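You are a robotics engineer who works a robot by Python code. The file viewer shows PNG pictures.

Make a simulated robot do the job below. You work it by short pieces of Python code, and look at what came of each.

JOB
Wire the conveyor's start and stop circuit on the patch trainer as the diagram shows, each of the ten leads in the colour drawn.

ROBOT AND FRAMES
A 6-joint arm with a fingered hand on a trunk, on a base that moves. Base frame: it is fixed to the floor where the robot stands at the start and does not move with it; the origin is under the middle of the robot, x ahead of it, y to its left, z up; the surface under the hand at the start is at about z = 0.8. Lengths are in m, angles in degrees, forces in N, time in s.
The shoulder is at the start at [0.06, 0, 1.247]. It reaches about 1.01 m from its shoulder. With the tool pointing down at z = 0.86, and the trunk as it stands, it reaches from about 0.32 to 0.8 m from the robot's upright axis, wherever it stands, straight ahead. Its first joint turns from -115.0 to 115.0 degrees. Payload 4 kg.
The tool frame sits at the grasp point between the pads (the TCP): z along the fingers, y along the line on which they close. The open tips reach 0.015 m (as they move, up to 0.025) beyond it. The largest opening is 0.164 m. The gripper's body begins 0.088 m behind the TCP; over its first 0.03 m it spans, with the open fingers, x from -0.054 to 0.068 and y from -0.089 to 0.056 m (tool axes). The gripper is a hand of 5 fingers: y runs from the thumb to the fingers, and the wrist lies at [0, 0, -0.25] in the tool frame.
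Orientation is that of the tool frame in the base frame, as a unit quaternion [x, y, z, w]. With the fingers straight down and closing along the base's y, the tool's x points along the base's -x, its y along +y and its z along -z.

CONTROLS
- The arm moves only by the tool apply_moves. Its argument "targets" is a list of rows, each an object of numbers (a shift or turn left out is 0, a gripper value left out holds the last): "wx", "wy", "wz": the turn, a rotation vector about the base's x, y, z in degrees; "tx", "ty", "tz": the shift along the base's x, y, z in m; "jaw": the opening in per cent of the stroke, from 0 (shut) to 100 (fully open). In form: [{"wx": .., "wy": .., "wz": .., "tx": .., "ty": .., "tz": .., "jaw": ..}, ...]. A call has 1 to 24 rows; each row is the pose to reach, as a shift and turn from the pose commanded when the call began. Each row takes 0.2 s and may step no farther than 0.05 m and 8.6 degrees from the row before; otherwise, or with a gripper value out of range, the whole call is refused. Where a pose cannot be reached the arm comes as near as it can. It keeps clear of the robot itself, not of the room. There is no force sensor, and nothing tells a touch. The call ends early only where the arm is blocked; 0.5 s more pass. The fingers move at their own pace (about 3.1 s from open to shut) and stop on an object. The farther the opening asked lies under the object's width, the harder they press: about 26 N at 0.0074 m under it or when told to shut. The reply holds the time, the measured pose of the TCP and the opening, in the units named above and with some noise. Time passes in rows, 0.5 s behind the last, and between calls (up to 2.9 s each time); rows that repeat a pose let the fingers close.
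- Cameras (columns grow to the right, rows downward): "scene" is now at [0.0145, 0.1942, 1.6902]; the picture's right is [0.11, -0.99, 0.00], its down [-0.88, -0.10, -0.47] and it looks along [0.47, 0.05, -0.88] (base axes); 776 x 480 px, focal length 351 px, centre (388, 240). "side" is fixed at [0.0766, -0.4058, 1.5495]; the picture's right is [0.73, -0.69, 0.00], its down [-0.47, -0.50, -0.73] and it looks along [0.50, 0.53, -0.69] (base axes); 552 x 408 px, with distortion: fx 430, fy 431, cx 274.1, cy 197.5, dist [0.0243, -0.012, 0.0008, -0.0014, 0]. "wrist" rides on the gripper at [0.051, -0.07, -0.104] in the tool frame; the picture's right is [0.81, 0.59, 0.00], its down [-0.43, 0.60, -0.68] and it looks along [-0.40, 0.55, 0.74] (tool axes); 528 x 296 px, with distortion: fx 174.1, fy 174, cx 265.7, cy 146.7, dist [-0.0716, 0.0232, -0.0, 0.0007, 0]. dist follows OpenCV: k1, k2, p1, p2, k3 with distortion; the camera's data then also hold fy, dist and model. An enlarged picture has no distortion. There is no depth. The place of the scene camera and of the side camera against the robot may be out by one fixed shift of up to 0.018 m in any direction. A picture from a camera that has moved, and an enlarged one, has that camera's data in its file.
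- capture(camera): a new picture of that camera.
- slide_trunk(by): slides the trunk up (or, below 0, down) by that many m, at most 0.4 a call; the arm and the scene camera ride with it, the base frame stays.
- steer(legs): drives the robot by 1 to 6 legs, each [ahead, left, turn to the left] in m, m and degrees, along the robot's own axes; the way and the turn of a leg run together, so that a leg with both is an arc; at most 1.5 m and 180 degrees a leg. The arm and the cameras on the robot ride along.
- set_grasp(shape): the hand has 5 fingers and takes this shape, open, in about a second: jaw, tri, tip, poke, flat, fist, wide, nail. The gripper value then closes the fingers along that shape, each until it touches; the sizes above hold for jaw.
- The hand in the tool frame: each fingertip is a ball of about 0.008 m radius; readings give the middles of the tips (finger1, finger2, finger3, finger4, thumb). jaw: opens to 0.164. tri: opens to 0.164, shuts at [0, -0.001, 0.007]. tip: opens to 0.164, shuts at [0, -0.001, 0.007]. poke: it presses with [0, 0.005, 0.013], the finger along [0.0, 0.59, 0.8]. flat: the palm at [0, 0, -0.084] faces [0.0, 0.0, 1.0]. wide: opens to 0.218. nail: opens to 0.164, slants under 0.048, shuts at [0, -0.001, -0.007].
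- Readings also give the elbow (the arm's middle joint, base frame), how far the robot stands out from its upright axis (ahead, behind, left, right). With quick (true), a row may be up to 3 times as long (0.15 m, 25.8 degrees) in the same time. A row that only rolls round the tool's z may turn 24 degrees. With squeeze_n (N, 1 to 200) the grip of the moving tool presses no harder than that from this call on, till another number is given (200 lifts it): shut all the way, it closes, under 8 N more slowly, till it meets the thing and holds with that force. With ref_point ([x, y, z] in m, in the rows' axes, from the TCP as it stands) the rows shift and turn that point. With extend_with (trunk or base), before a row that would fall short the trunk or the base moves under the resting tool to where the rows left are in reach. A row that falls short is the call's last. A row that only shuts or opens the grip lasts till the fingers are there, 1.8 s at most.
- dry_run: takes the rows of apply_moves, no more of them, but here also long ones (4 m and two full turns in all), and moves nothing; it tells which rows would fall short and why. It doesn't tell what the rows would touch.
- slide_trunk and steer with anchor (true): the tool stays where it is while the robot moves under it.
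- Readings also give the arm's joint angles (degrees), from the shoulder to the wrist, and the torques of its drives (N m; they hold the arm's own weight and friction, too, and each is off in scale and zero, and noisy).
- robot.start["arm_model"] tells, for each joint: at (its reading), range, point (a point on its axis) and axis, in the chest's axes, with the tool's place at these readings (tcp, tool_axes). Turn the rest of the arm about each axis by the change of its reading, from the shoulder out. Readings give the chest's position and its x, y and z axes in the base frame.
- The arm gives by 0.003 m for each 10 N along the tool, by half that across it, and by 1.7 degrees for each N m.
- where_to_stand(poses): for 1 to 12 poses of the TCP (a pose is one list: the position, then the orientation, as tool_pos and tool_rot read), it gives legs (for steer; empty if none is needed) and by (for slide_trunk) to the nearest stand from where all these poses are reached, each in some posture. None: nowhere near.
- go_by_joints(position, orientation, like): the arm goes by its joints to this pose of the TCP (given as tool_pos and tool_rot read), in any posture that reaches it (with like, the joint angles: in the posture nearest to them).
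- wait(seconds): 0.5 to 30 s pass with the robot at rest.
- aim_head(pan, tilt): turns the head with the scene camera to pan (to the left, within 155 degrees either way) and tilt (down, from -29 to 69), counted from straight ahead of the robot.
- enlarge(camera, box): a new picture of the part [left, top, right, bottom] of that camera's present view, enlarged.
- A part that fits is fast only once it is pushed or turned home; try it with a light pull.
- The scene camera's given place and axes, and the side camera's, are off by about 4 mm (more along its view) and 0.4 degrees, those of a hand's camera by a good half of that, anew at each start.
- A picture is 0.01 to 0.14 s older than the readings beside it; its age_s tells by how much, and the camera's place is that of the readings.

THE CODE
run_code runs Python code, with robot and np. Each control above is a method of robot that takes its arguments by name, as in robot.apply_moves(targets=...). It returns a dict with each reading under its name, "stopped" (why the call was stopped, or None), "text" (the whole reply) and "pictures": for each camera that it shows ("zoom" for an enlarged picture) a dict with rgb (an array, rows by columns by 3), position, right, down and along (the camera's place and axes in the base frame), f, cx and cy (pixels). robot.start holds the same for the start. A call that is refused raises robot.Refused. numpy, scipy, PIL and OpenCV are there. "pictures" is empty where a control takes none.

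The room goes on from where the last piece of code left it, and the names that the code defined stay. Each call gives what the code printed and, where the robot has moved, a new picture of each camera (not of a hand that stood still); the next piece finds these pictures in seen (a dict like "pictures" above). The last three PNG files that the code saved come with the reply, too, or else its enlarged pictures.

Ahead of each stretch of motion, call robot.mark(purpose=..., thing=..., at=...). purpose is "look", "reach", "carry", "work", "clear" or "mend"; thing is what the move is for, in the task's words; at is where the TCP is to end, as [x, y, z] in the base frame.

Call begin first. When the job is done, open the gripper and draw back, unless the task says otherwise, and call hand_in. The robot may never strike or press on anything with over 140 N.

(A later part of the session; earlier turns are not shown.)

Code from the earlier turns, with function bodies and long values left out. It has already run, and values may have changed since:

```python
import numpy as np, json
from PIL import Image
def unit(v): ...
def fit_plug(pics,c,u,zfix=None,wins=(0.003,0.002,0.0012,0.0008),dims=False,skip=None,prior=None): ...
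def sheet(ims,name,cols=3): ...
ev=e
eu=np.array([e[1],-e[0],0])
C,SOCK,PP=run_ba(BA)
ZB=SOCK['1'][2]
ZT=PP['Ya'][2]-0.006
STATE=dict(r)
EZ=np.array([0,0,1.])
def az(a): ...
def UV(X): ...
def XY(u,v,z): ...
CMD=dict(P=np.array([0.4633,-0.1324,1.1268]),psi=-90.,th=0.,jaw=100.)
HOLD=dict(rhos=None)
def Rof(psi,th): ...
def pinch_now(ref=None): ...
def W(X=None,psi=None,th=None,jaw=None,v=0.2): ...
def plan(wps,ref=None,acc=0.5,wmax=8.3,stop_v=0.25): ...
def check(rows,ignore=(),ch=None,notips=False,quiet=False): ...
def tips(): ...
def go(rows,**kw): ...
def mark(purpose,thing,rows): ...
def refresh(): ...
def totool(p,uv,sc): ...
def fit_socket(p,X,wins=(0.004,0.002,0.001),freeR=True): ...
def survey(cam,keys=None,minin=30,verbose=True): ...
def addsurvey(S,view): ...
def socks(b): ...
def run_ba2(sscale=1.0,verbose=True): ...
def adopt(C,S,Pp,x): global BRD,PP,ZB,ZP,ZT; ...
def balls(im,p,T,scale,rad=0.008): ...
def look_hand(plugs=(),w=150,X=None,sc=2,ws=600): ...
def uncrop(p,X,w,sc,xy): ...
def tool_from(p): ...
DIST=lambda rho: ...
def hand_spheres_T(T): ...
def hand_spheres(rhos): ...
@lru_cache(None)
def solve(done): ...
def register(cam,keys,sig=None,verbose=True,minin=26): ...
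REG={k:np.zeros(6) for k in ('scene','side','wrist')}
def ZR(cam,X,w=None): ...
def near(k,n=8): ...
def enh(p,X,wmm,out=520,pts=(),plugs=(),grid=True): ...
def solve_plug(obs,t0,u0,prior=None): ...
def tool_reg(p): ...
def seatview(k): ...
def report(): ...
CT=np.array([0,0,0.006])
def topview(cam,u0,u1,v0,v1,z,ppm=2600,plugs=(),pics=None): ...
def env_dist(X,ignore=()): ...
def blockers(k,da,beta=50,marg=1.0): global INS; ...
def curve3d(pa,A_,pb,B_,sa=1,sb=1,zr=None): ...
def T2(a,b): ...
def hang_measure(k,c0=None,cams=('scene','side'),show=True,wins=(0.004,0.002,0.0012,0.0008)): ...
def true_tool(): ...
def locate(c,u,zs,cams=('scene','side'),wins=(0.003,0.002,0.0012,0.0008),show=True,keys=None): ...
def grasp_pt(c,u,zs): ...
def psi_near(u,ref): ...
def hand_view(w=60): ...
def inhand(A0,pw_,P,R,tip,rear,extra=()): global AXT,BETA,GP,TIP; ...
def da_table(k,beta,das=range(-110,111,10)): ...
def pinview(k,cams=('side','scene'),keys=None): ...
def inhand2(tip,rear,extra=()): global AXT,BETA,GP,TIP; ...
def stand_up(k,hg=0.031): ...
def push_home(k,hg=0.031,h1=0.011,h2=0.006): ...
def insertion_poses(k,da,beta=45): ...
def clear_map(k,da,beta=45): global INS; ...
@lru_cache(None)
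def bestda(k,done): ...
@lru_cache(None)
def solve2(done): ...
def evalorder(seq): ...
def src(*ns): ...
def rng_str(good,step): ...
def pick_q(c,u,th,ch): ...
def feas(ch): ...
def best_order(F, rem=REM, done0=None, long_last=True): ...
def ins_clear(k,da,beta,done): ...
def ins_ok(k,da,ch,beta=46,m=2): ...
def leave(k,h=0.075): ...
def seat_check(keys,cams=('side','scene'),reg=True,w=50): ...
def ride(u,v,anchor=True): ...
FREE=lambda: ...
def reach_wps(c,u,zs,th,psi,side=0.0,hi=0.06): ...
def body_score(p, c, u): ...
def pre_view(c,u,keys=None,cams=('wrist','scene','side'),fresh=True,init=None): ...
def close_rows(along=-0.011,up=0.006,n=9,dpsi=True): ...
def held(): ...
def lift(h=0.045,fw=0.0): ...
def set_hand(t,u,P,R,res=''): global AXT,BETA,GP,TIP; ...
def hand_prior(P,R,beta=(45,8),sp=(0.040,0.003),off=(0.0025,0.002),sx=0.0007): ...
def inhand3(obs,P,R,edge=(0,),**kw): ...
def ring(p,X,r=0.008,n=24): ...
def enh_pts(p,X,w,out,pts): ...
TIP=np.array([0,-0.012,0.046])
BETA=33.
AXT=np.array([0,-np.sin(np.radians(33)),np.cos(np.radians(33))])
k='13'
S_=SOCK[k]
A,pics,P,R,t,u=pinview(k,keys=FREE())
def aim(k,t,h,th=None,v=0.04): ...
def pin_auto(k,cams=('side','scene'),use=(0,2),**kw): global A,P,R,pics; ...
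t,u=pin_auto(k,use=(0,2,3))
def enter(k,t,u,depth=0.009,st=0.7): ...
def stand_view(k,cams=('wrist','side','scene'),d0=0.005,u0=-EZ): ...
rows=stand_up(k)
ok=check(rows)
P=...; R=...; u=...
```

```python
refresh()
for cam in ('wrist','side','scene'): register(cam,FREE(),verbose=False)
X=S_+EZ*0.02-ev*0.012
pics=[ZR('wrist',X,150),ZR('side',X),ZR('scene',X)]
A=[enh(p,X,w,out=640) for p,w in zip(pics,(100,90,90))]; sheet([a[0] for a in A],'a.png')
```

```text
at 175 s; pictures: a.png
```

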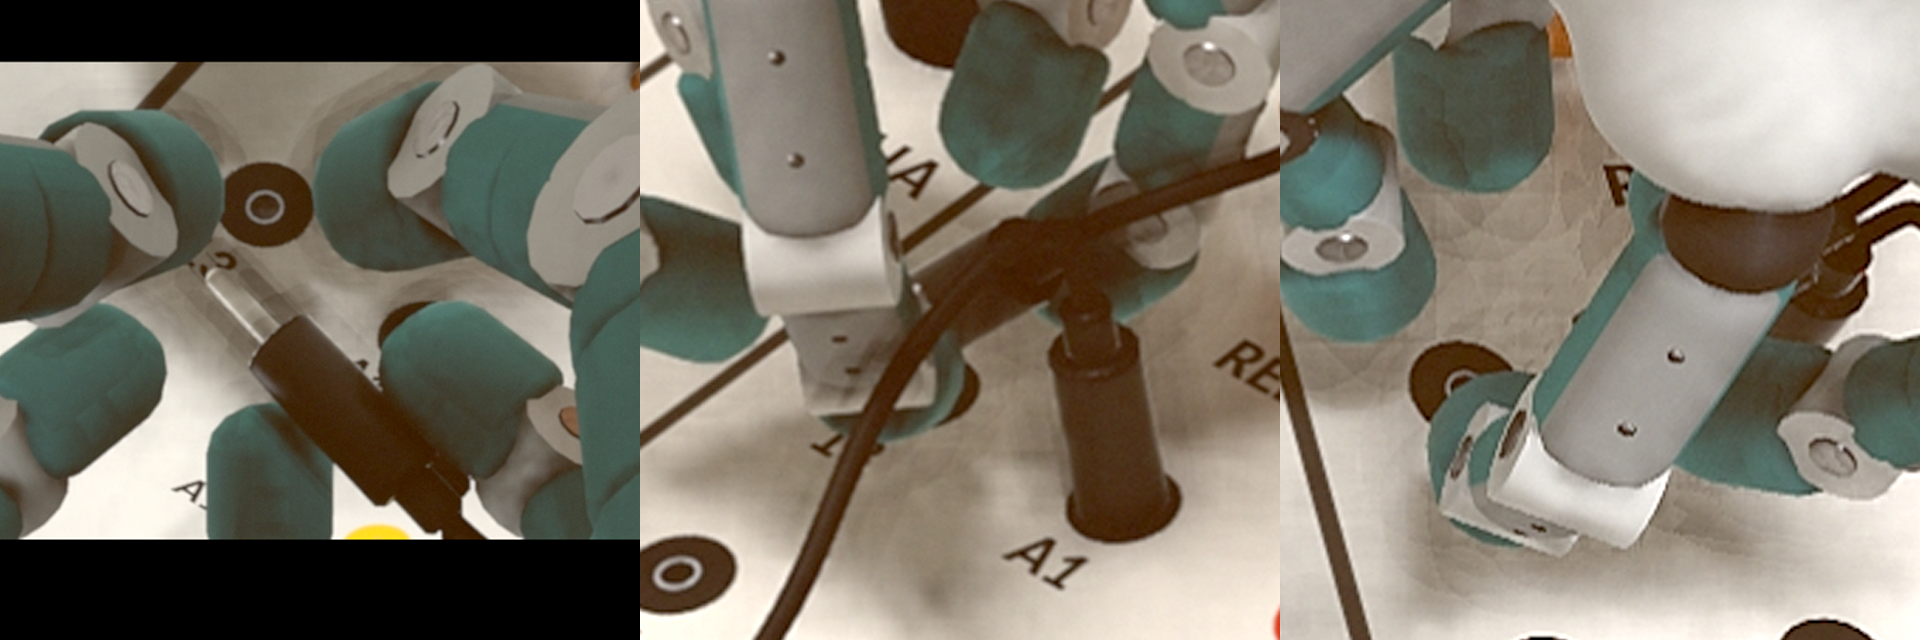

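```python
def prz(t,u): return np.array([(t[2]-ZB-0.0012)*1e3*0.5])
t,u,res=solve_plug([(pics[0],A[0][1]((208,270)),0.0),(pics[0],A[0][1]((440,510)),0.053),(pics[1],A[1][1]((425,232)),0.053),(pics[2],A[2][1]((562,243)),0.053)],S_-eu*0.01,unit(ev*0.5-EZ*0.7),prz); print(res)
c,u,info=fit_plug([pics[0]],t-u*0.0305,u,wins=(0.0012,0.0008),prior=lambda c,u:prz(c+u*0.0305,u)); t=c+u*0.0305; print(info['n'],info['med'])
P,R=true_tool(); T=P+np.array(STATE['fingertips'])@R.T
f=lambda X:np.round(UV(X-S_)*1e3,1)
print('tip',f(t),'rear body',f(t-u*0.045),'relief',f(t-u*0.053),'u',np.round(UV(u),3),'tool axis',np.round(R.T@u,3),'tip tool',np.round(R.T@(t-P)*1e3,1))
for i,x in enumerate(T):
    s=(t-x)@u; print(i+1,f(x),'s',round(s*1e3,1),'dist',round(np.linalg.norm(t-u*s-x)*1e3,1),np.round(R.T@(t-u*s-x)*1e3,1))
print('A1t',f(SOCK['A1t']))
sheet([enh(p,X,w,out=560,plugs=[(c,u)],pts=T)[0] for p,w in zip(pics,(100,90,90))],'a.png')
```

```text
[ 1.48  0.73 -0.67 -0.33 -1.52  3.01 -1.2  -2.48  2.62]
[68] 0.084
tip [-8.9  3.6 13. ] rear body [ -1.2 -30.7  41. ] relief [  0.2 -36.9  46. ] u [-0.172  0.763 -0.623] tool axis [-0.302 -0.724  0.621] tip tool [-9.5 -3.2 24.7]
1 [24.3  2.8 31.3] s 17.7 dist 33.5 [-27.4  17.8   7.4]
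2 [ 10.9 -28.   30.3] s 38.3 dist 14.9 [-13.4  -0.   -6.5]
3 [-18.7 -20.3  30.8] s 27.6 dist 14.9 [13.9 -5.3  0.5]
4 [-21.7   9.9  32.1] s 4.9 dist 23.3 [15.2  7.4 16. ]
5 [ 3.7 22.3 31.8] s -0.4 dist 29.4 [-9.2 20.3 19.2]
A1t [ -0. -40.   0.]
at 175 s; pictures: a.png
```

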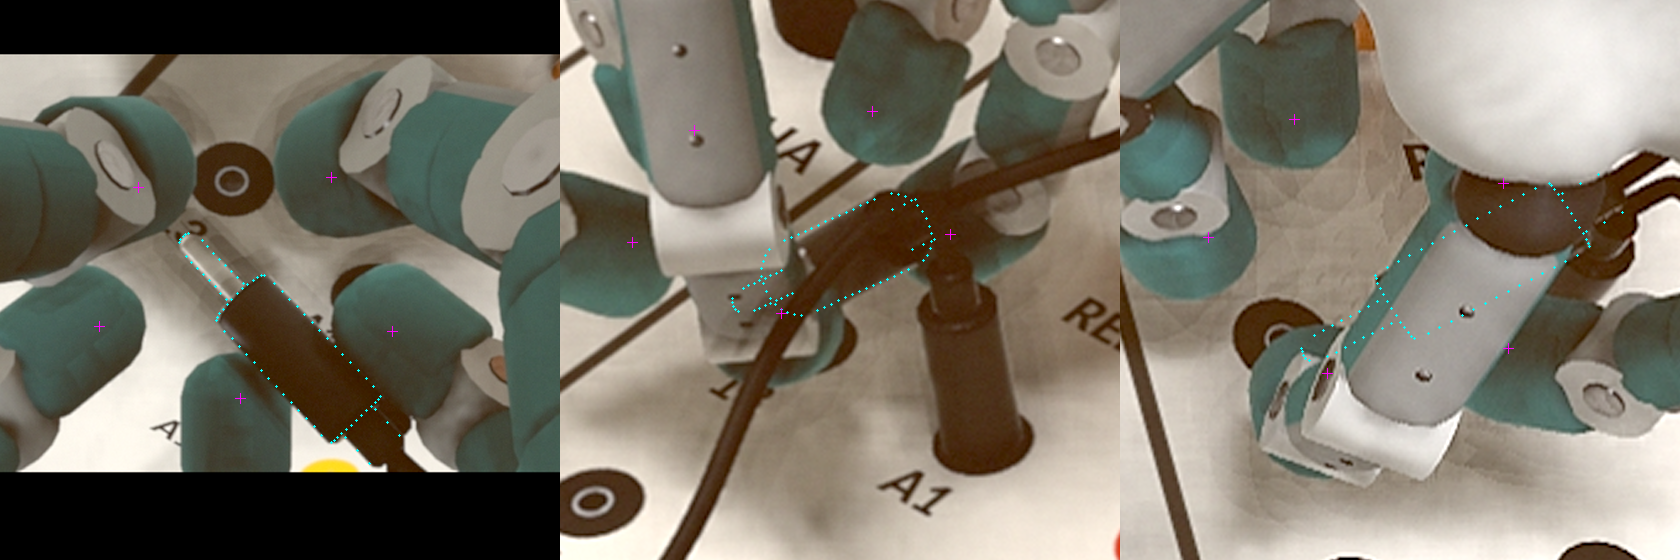

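```python
rows=[dict(CMD,jaw=0.)]*9
mark('mend','black plug, new pinch',rows); go(rows,squeeze_n=10); tips(); HOLD['rhos']=np.array(STATE['fingertips'])
refresh()
for cam in ('wrist','side','scene'): register(cam,FREE(),verbose=False)
X=S_+EZ*0.02-ev*0.006
pics=[ZR('wrist',X,150),ZR('side',X),ZR('scene',X)]; P,R=true_tool()
A=[enh(p,X,w,out=640) for p,w in zip(pics,(90,90,90))]; sheet([a[0] for a in A],'a.png')
```

```text
t 178.4 err mm [ 0.1 -1.2 -0.8] deg [-0.1  0.1 -0. ] width 0.0 q [ 16.  22. 130.  -0.  28.  74.] stopped None
tips mm [[9.6, -1.1, 11.3], [3.3, 6.8, 10.7], [-15.6, 16.8, 5.8], [-11.9, -5.2, 5.8], [-0.1, -3.3, 8.7]]
at 178 s; pictures: scene, wrist, side, a.png
```

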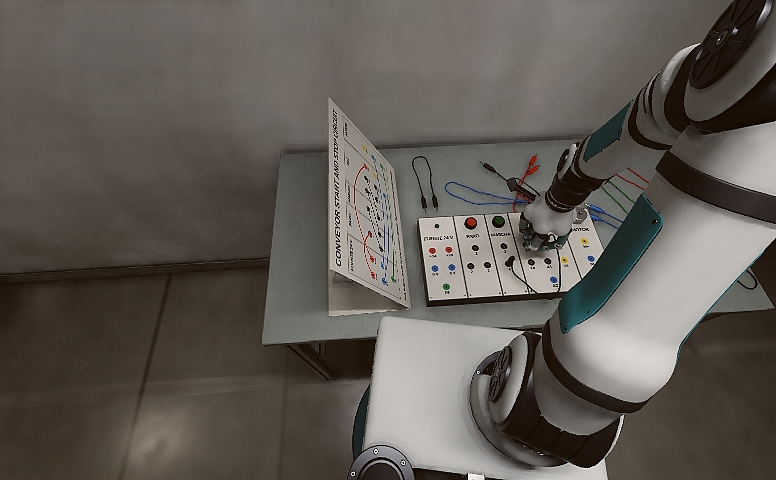

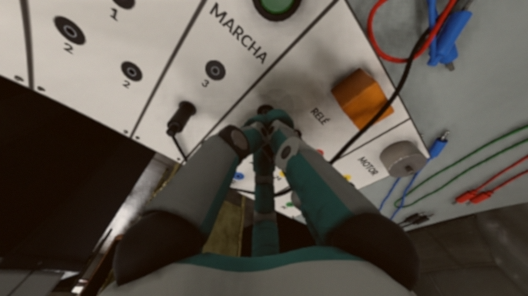

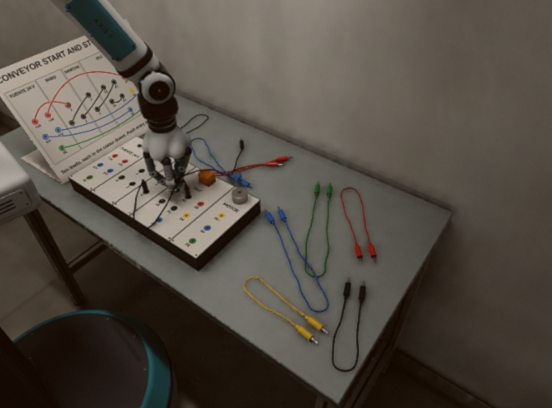

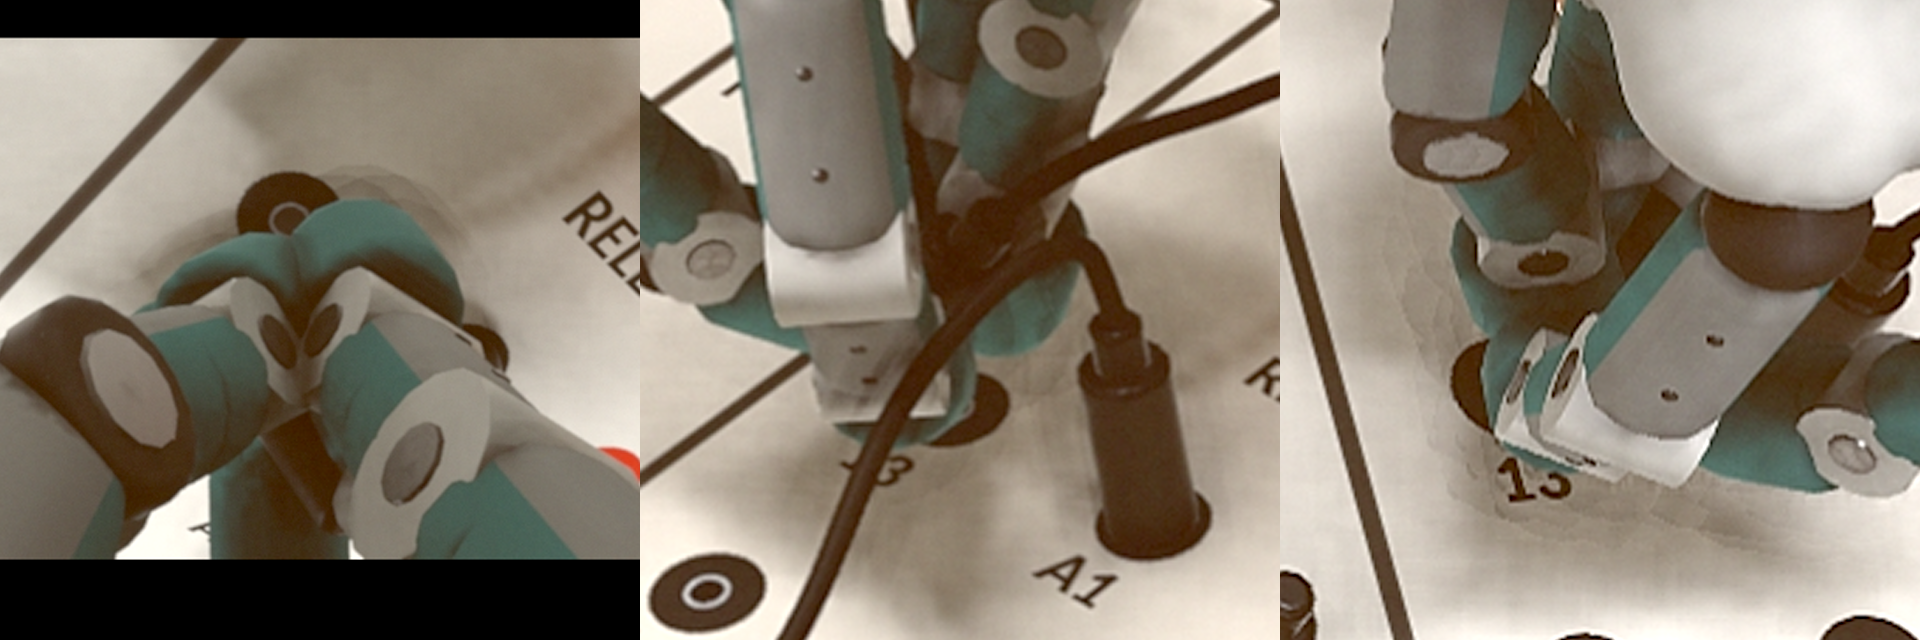

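```python
REAR=np.array([0.0,0.028,-0.018])
X0=pinch_now(REAR)
rows=plan([W(X0+EZ*0.06+eu*0.01,v=0.1),W(XY(0.64,0.26,1.02),psi=-300,th=30),W(XY(0.72,0.27,1.15),psi=-320,th=50,v=0.15)],ref=REAR)
if check(rows):
    mark('mend','black lead, drawn free of the red and blue',rows); go(rows); tips()
    refresh(); X=XY(0.69,0.25,0.95); enh(ZR('side',X,190),X,480,out=1000)[0].save('a.png')
```

```text
15 rows; joints [ 15.  14. 104.   0.  30.  74.] [ 16.  23. 130.  62.  49.  85.] jump 8 OK | nearest [(17.3, 'plug A1t', 'f2', 0), (32.1, 'board', 'f1tip', 0), (34.2, 'relay', 'f1', 0)]
t 182.0 err mm [ 1. -2. -1.] deg [-0.1  0.1  0. ] width 0.0 q [ 15.  16. 103.  61.  46.  86.] stopped None
tips mm [[9.6, -1.1, 11.3], [2.9, 7.8, 10.5], [-15.6, 16.8, 5.8], [-11.9, -5.2, 5.8], [-0.1, -3.3, 8.7]]
at 182 s; pictures: scene, wrist, side, a.png
```

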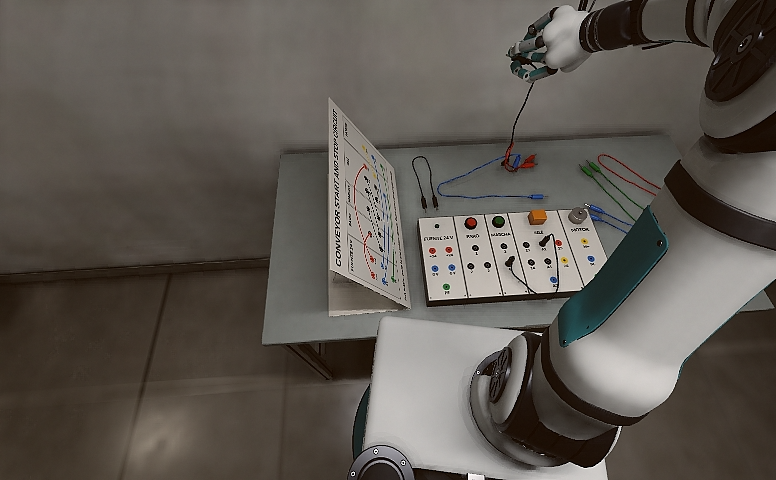

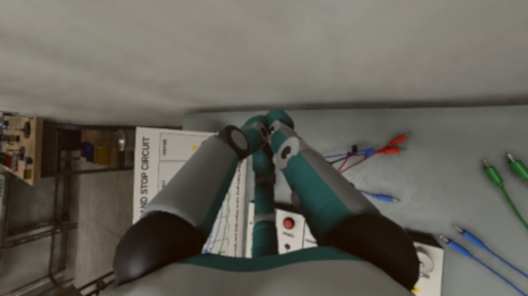

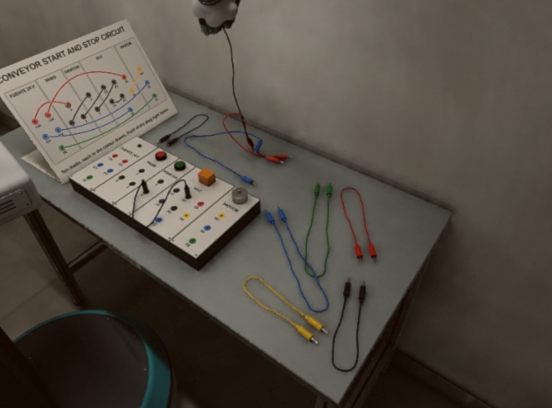

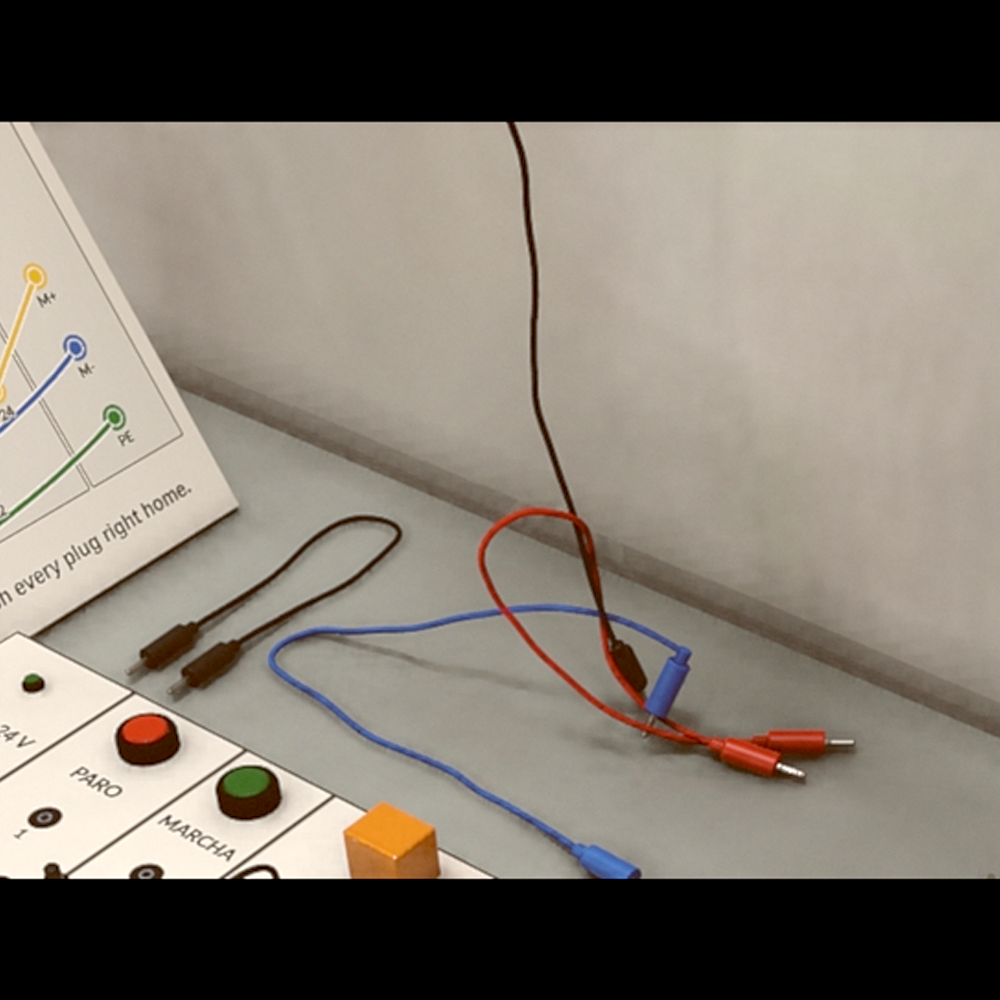

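```python
X=XY(0.70,0.24,0.87)
for cam in ('side','scene'): register(cam,FREE(),verbose=False)
pics=[ZR('side',X,100),ZR('scene',X,110),ZR('wrist',X,110)]
A=[enh(p,X,230,out=660) for p in pics]; sheet([a[0] for a in A],'a.png')
```

```text
at 183 s; pictures: a.png
```

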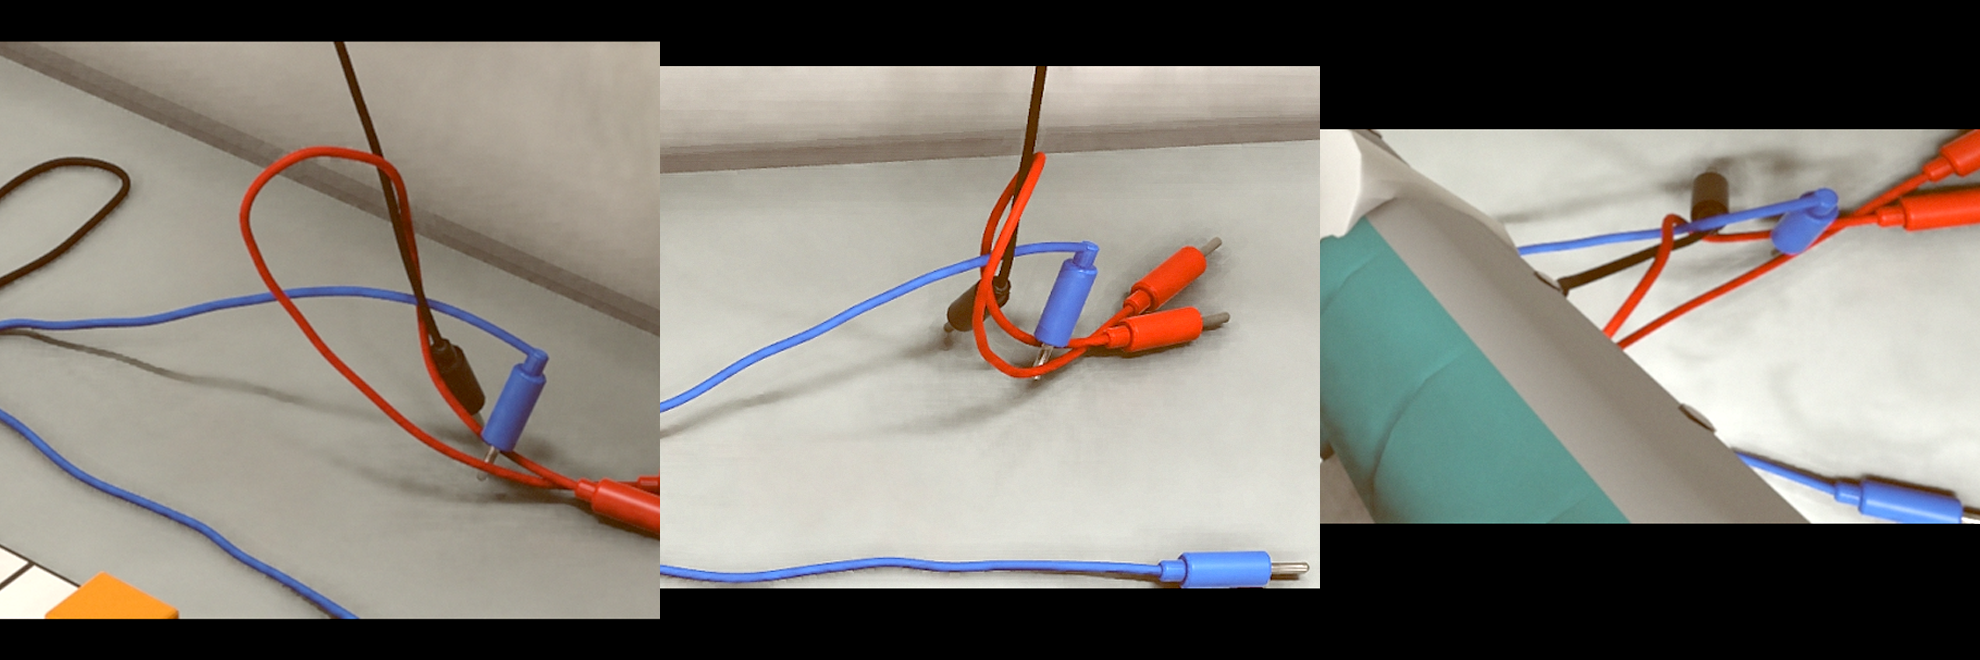

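```python
rows=plan([W(XY(0.715,0.28,1.33),psi=-325,th=62,v=0.12)],ref=REAR)
if check(rows):
    go(rows); tips()
    refresh(); X=XY(0.70,0.24,0.93)
    for cam in ('side','scene'): register(cam,FREE(),verbose=False)
    pics=[ZR('side',X,150),ZR('scene',X,170)]
    A=[enh(p,X,380,out=800) for p in pics]; sheet([a[0] for a in A],'a.png')
```

```text
9 rows; joints [15.  4. 98. 62. 46. 86.] [ 16.  15. 104.  63.  50.  98.] jump 2 OK | nearest [(100.9, 'wall', 'f1tip', 0), (310.3, 'relay', 'f3', 0), (318.5, 'MARCHA', 'f3', 0)]
t 185.3 err mm [ 1.2 -0.6 -0.8] deg [-0.1  0.4  0.2] width 0.0 q [16.  4. 97. 63. 51. 99.] stopped None
tips mm [[9.6, -1.1, 11.3], [2.9, 7.8, 10.5], [-15.6, 16.8, 5.8], [-11.9, -5.2, 5.8], [-0.1, -3.3, 8.7]]
at 190 s; pictures: scene, wrist, side, a.png
```

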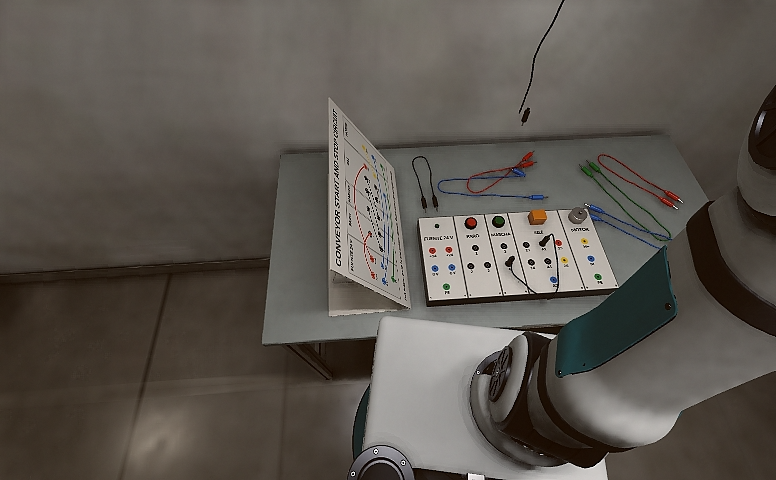

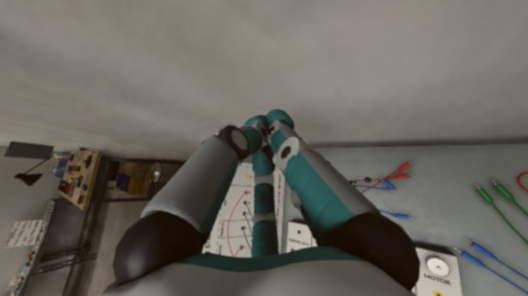

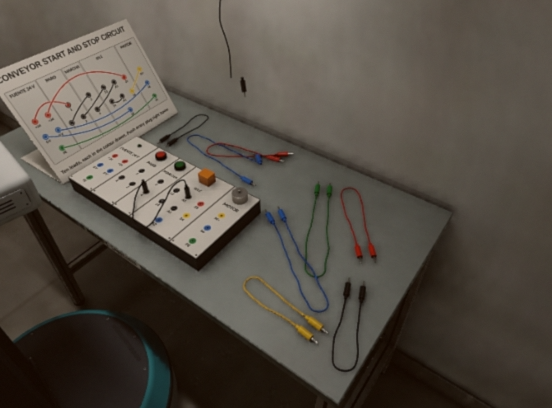

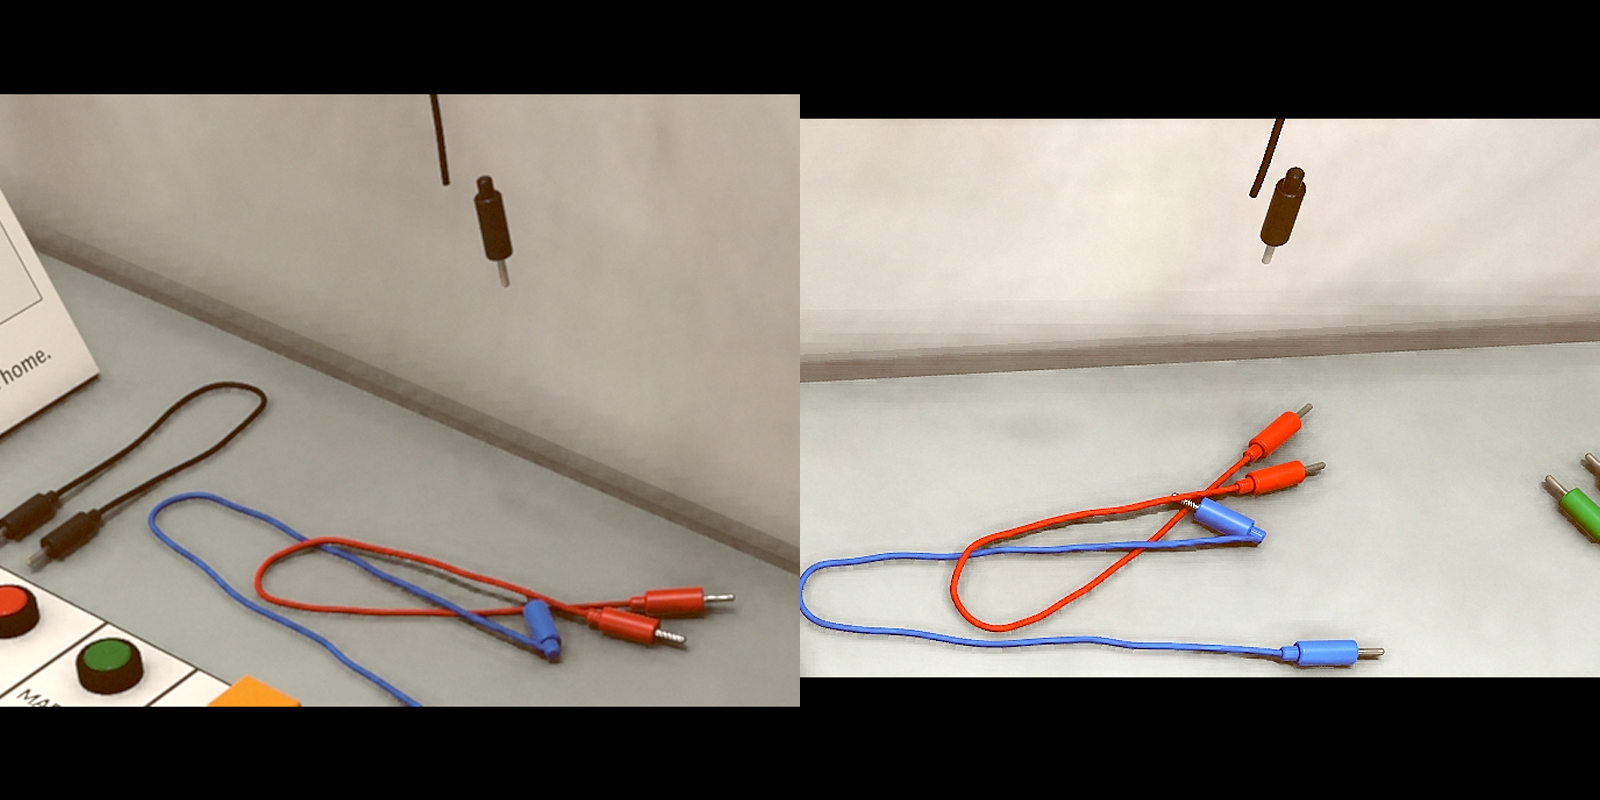

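```python
refresh()
for cam in ('side','scene'): register(cam,FREE(),verbose=False)
Xr=pinch_now(REAR); X=Xr-EZ*0.34
pics=[ZR('side',X),ZR('scene',X)]
A=[enh(p,X,150,out=600,pts=[Xr-EZ*0.373,Xr-EZ*0.32]) for p in pics]; sheet([a[0] for a in A],'a.png')
def lay_wps(L,dirv,ln=0.32,end=None,psi=(None,None),th=(None,None),hend=0.02):
    f=ln/0.32; pts=[(0.02,0.053+ln-0.008),(0.053+0.04*f,0.319*f+0.006),(0.053+0.127*f,0.264*f+0.006),(0.053+0.207*f,0.175*f+0.006),(0.053+0.257*f,0.075*f+0.006),(0.053+0.277*f,hend)]
    out=[]
    for i,(d,h) in enumerate(pts):
        s=i/(len(pts)-1); out.append(W(np.array([L[0],L[1],ZT])+dirv*d+EZ*h,psi=None if psi[0] is None else psi[0]+(psi[1]-psi[0])*s,th=None if th[0] is None else th[0]+(th[1]-th[0])*s,v=0.15 if i<5 else 0.08))
    return out
L_=XY(0.69,0.04,ZT); dv=unit(XY(0.765,0.362,ZT)-L_)
rows=plan([W(L_+EZ*0.405,psi=-330,th=52,v=0.13)]+lay_wps(L_,dv,psi=(-328,-280),th=(52,46),hend=0.028),ref=REAR,acc=0.15)
print(check(rows),np.round(UV(rows[-1]['P']),4))
R_=Rof(rows[-1]['psi'],rows[-1]['th']); print(np.round((rows[-1]['P']+np.array(STATE['fingertips'])@R_.T)[:,2]-ZT,4))
```

```text
33 rows; joints [ 7.  4. 78. 55. 51. 50.] [35. 62. 98. 66. 61. 97.] jump 4 OK | nearest [(10.5, 'table', 'f3tip', 32), (32.6, 'wall', 'cam', 32), (116.1, 'card', 'f4tip', 32)]
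True [0.7761 0.3918 0.8331]
[0.0286 0.0227 0.0195 0.0353 0.032 ]
at 198 s; pictures: a.png
```

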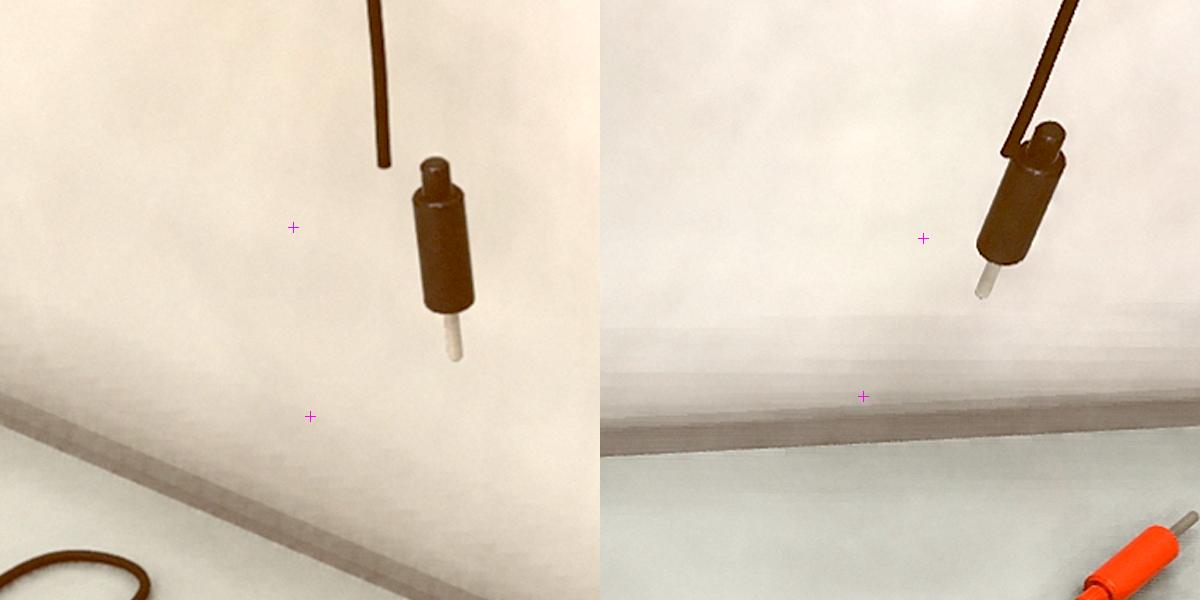

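```python
rows=plan([W(L_+EZ*0.405,psi=-330,th=52,v=0.13)]+lay_wps(L_,dv,psi=(-328,-280),th=(52,46),hend=0.019),ref=REAR,acc=0.15)
if check(rows):
    mark('mend','black lead, laid straight on the table',rows); go(rows); tips()
    refresh()
    for cam in ('side','scene'): register(cam,FREE(),verbose=False)
    X=pinch_now(REAR); REG['wrist']=np.zeros(6)
    pics=[ZR('wrist',X,150),ZR('side',X),ZR('scene',X)]
    A=[enh(p,X,110,out=560) for p in pics]; sheet([a[0] for a in A],'b.png')
    im=topview('side',0.58,0.86,-0.04,0.50,ZT+0.003,ppm=2400); sheet([Image.open('b.png'),im],'a.png',1)
```

```text
33 rows; joints [ 7.  4. 78. 55. 51. 50.] [36. 63. 98. 66. 61. 97.] jump 4 OK | nearest [(1.5, 'table', 'f3tip', 32), (32.6, 'wall', 'cam', 32), (111.6, 'card', 'f4tip', 32)]
t 205.4 err mm [ 1.  -1.6  0.3] deg [-0.1  0.1 -0.2] width 0.0 q [ 7. 62. 78. 60. 56. 50.] stopped None
tips mm [[9.6, -1.1, 11.3], [2.9, 7.8, 10.5], [-15.5, 16.1, 5.7], [-11.9, -5.2, 5.8], [-0.1, -3.3, 8.7]]
at 205 s; pictures: scene, wrist, side, b.png, a.png
```

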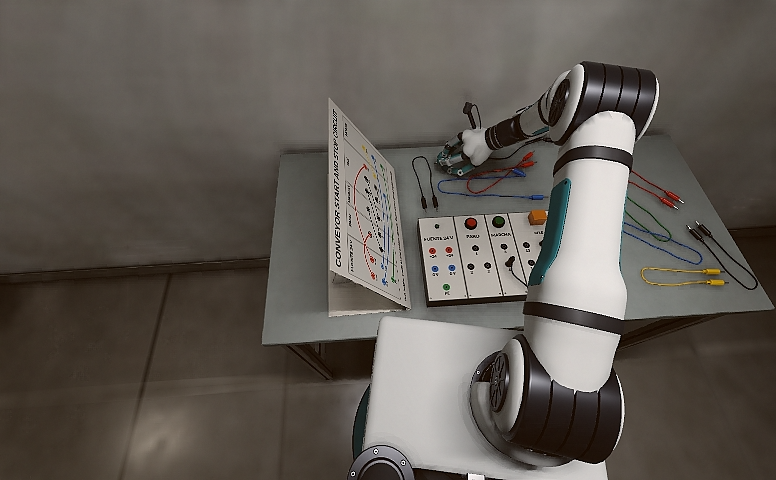

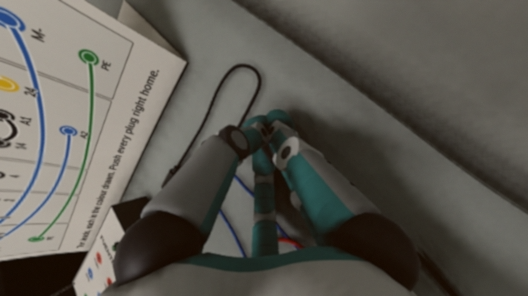

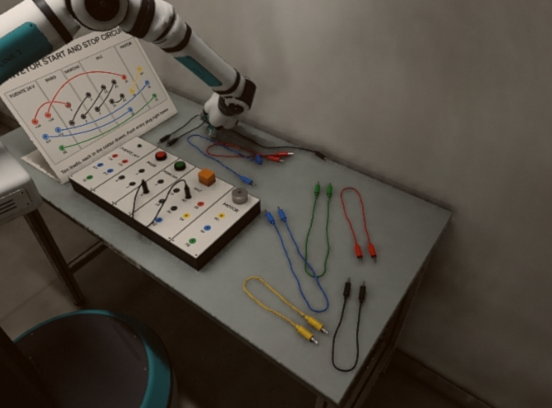

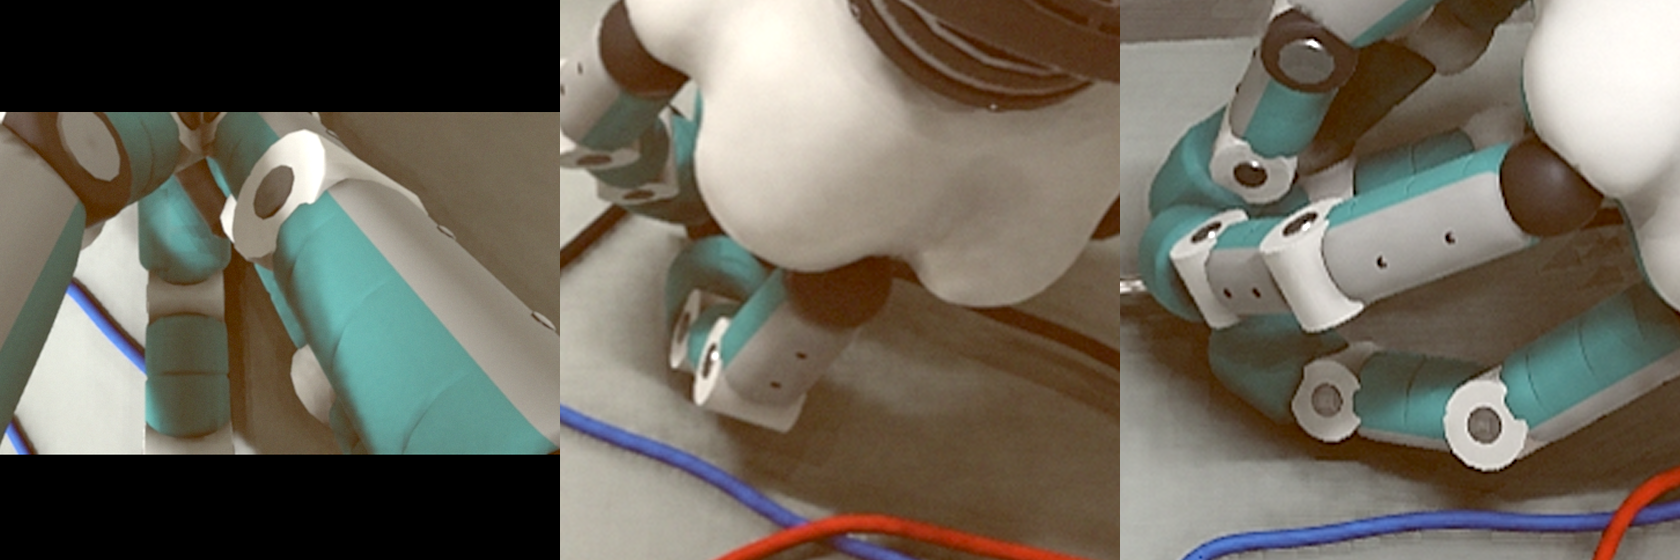

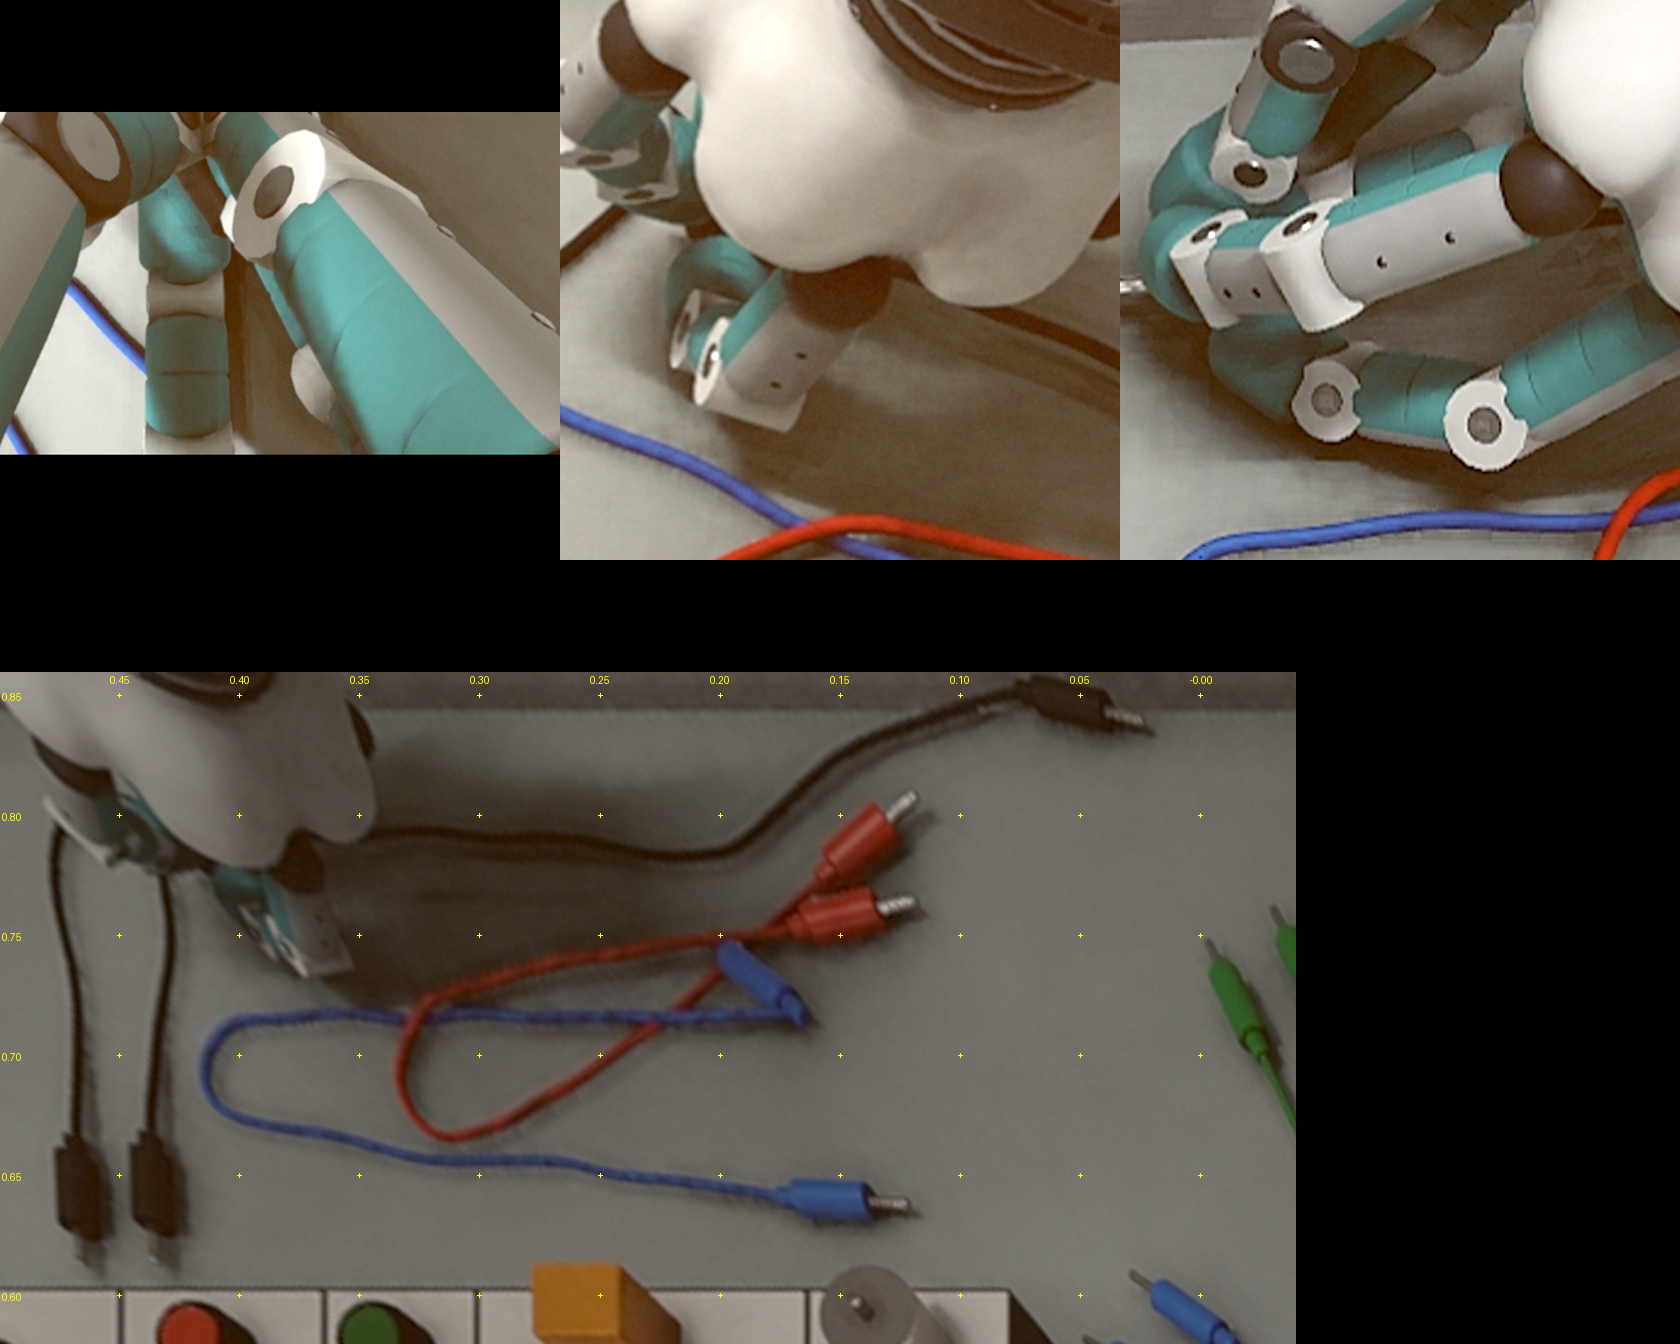

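```python
refresh(); X=XY(0.835,0.06,ZT)
pics=[ZR('side',X,70),ZR('scene',X,70)]
A=[enh(p,X,170,out=700) for p in pics]; sheet([a[0] for a in A],'a.png'); print(robot.capture(camera='side')['text'][:300])
```

```text
taken
at 205 s; pictures: a.png
```

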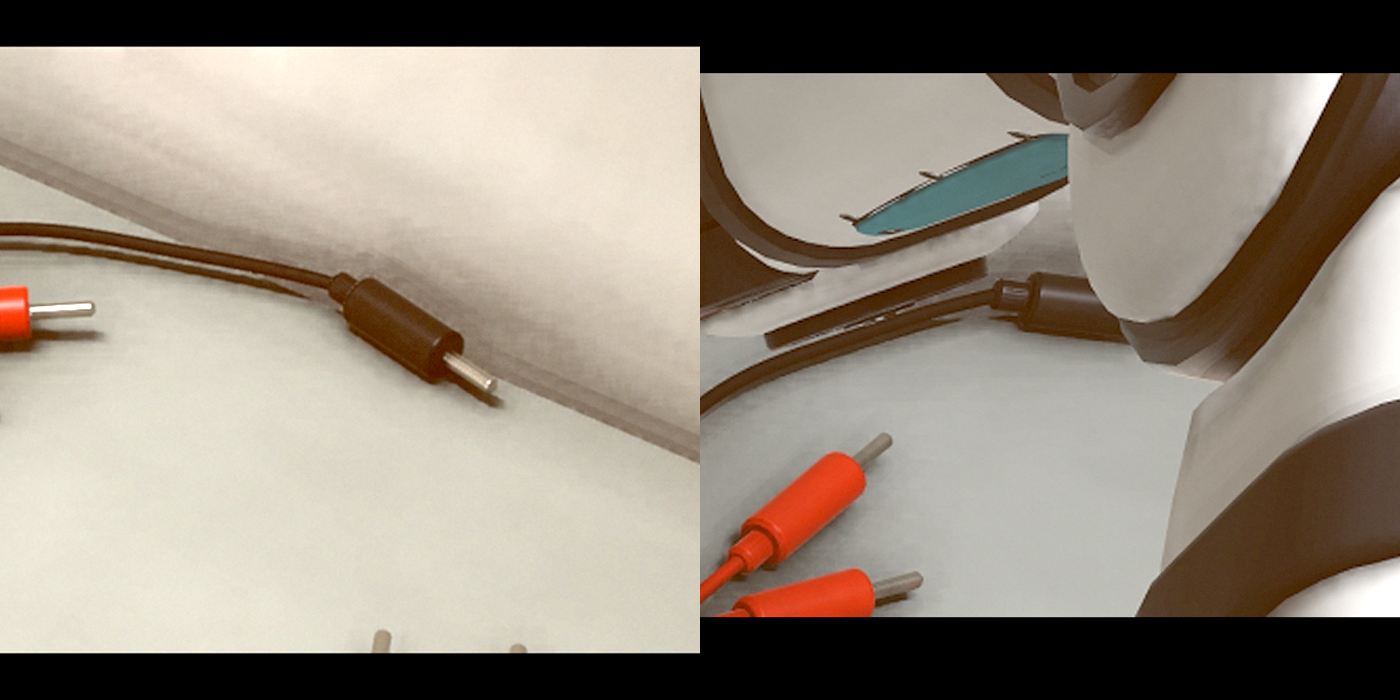

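```python
HOLD['rhos']=None
rows=plan([W(pinch_now()+EZ*0.001,jaw=12,v=0.02),W(pinch_now()+EZ*0.0055,jaw=27,v=0.02)]); rows+=[rows[-1]]*2
mark('mend','black plug, set down for a new grip',rows); go(rows,squeeze_n=200); tips()
refresh(); X=pinch_now()+az(CMD['psi'])*0.008; REG['wrist']=np.zeros(6)
pics=[ZR('wrist',X,150),ZR('scene',X),ZR('side',XY(0.835,0.06,ZT),70)]
A=[enh(p,X_,w,out=560) for p,X_,w in zip(pics,(X,X,XY(0.835,0.06,ZT)),(90,110,150))]; sheet([a[0] for a in A],'a.png')
```

```text
t 208.3 err mm [ 2.4 -1.4  3.8] deg [-0.1  0.4  0.1] width 0.0471 q [ 7. 61. 78. 59. 57. 51.] stopped None
tips mm [[27.3, -8.5, 6.8], [18.2, 24.1, 7.3], [-26.8, 35.9, 5.7], [-28.8, -8.3, 7.0], [0.7, -29.5, 6.7]]
at 208 s; pictures: scene, wrist, side, a.png
```

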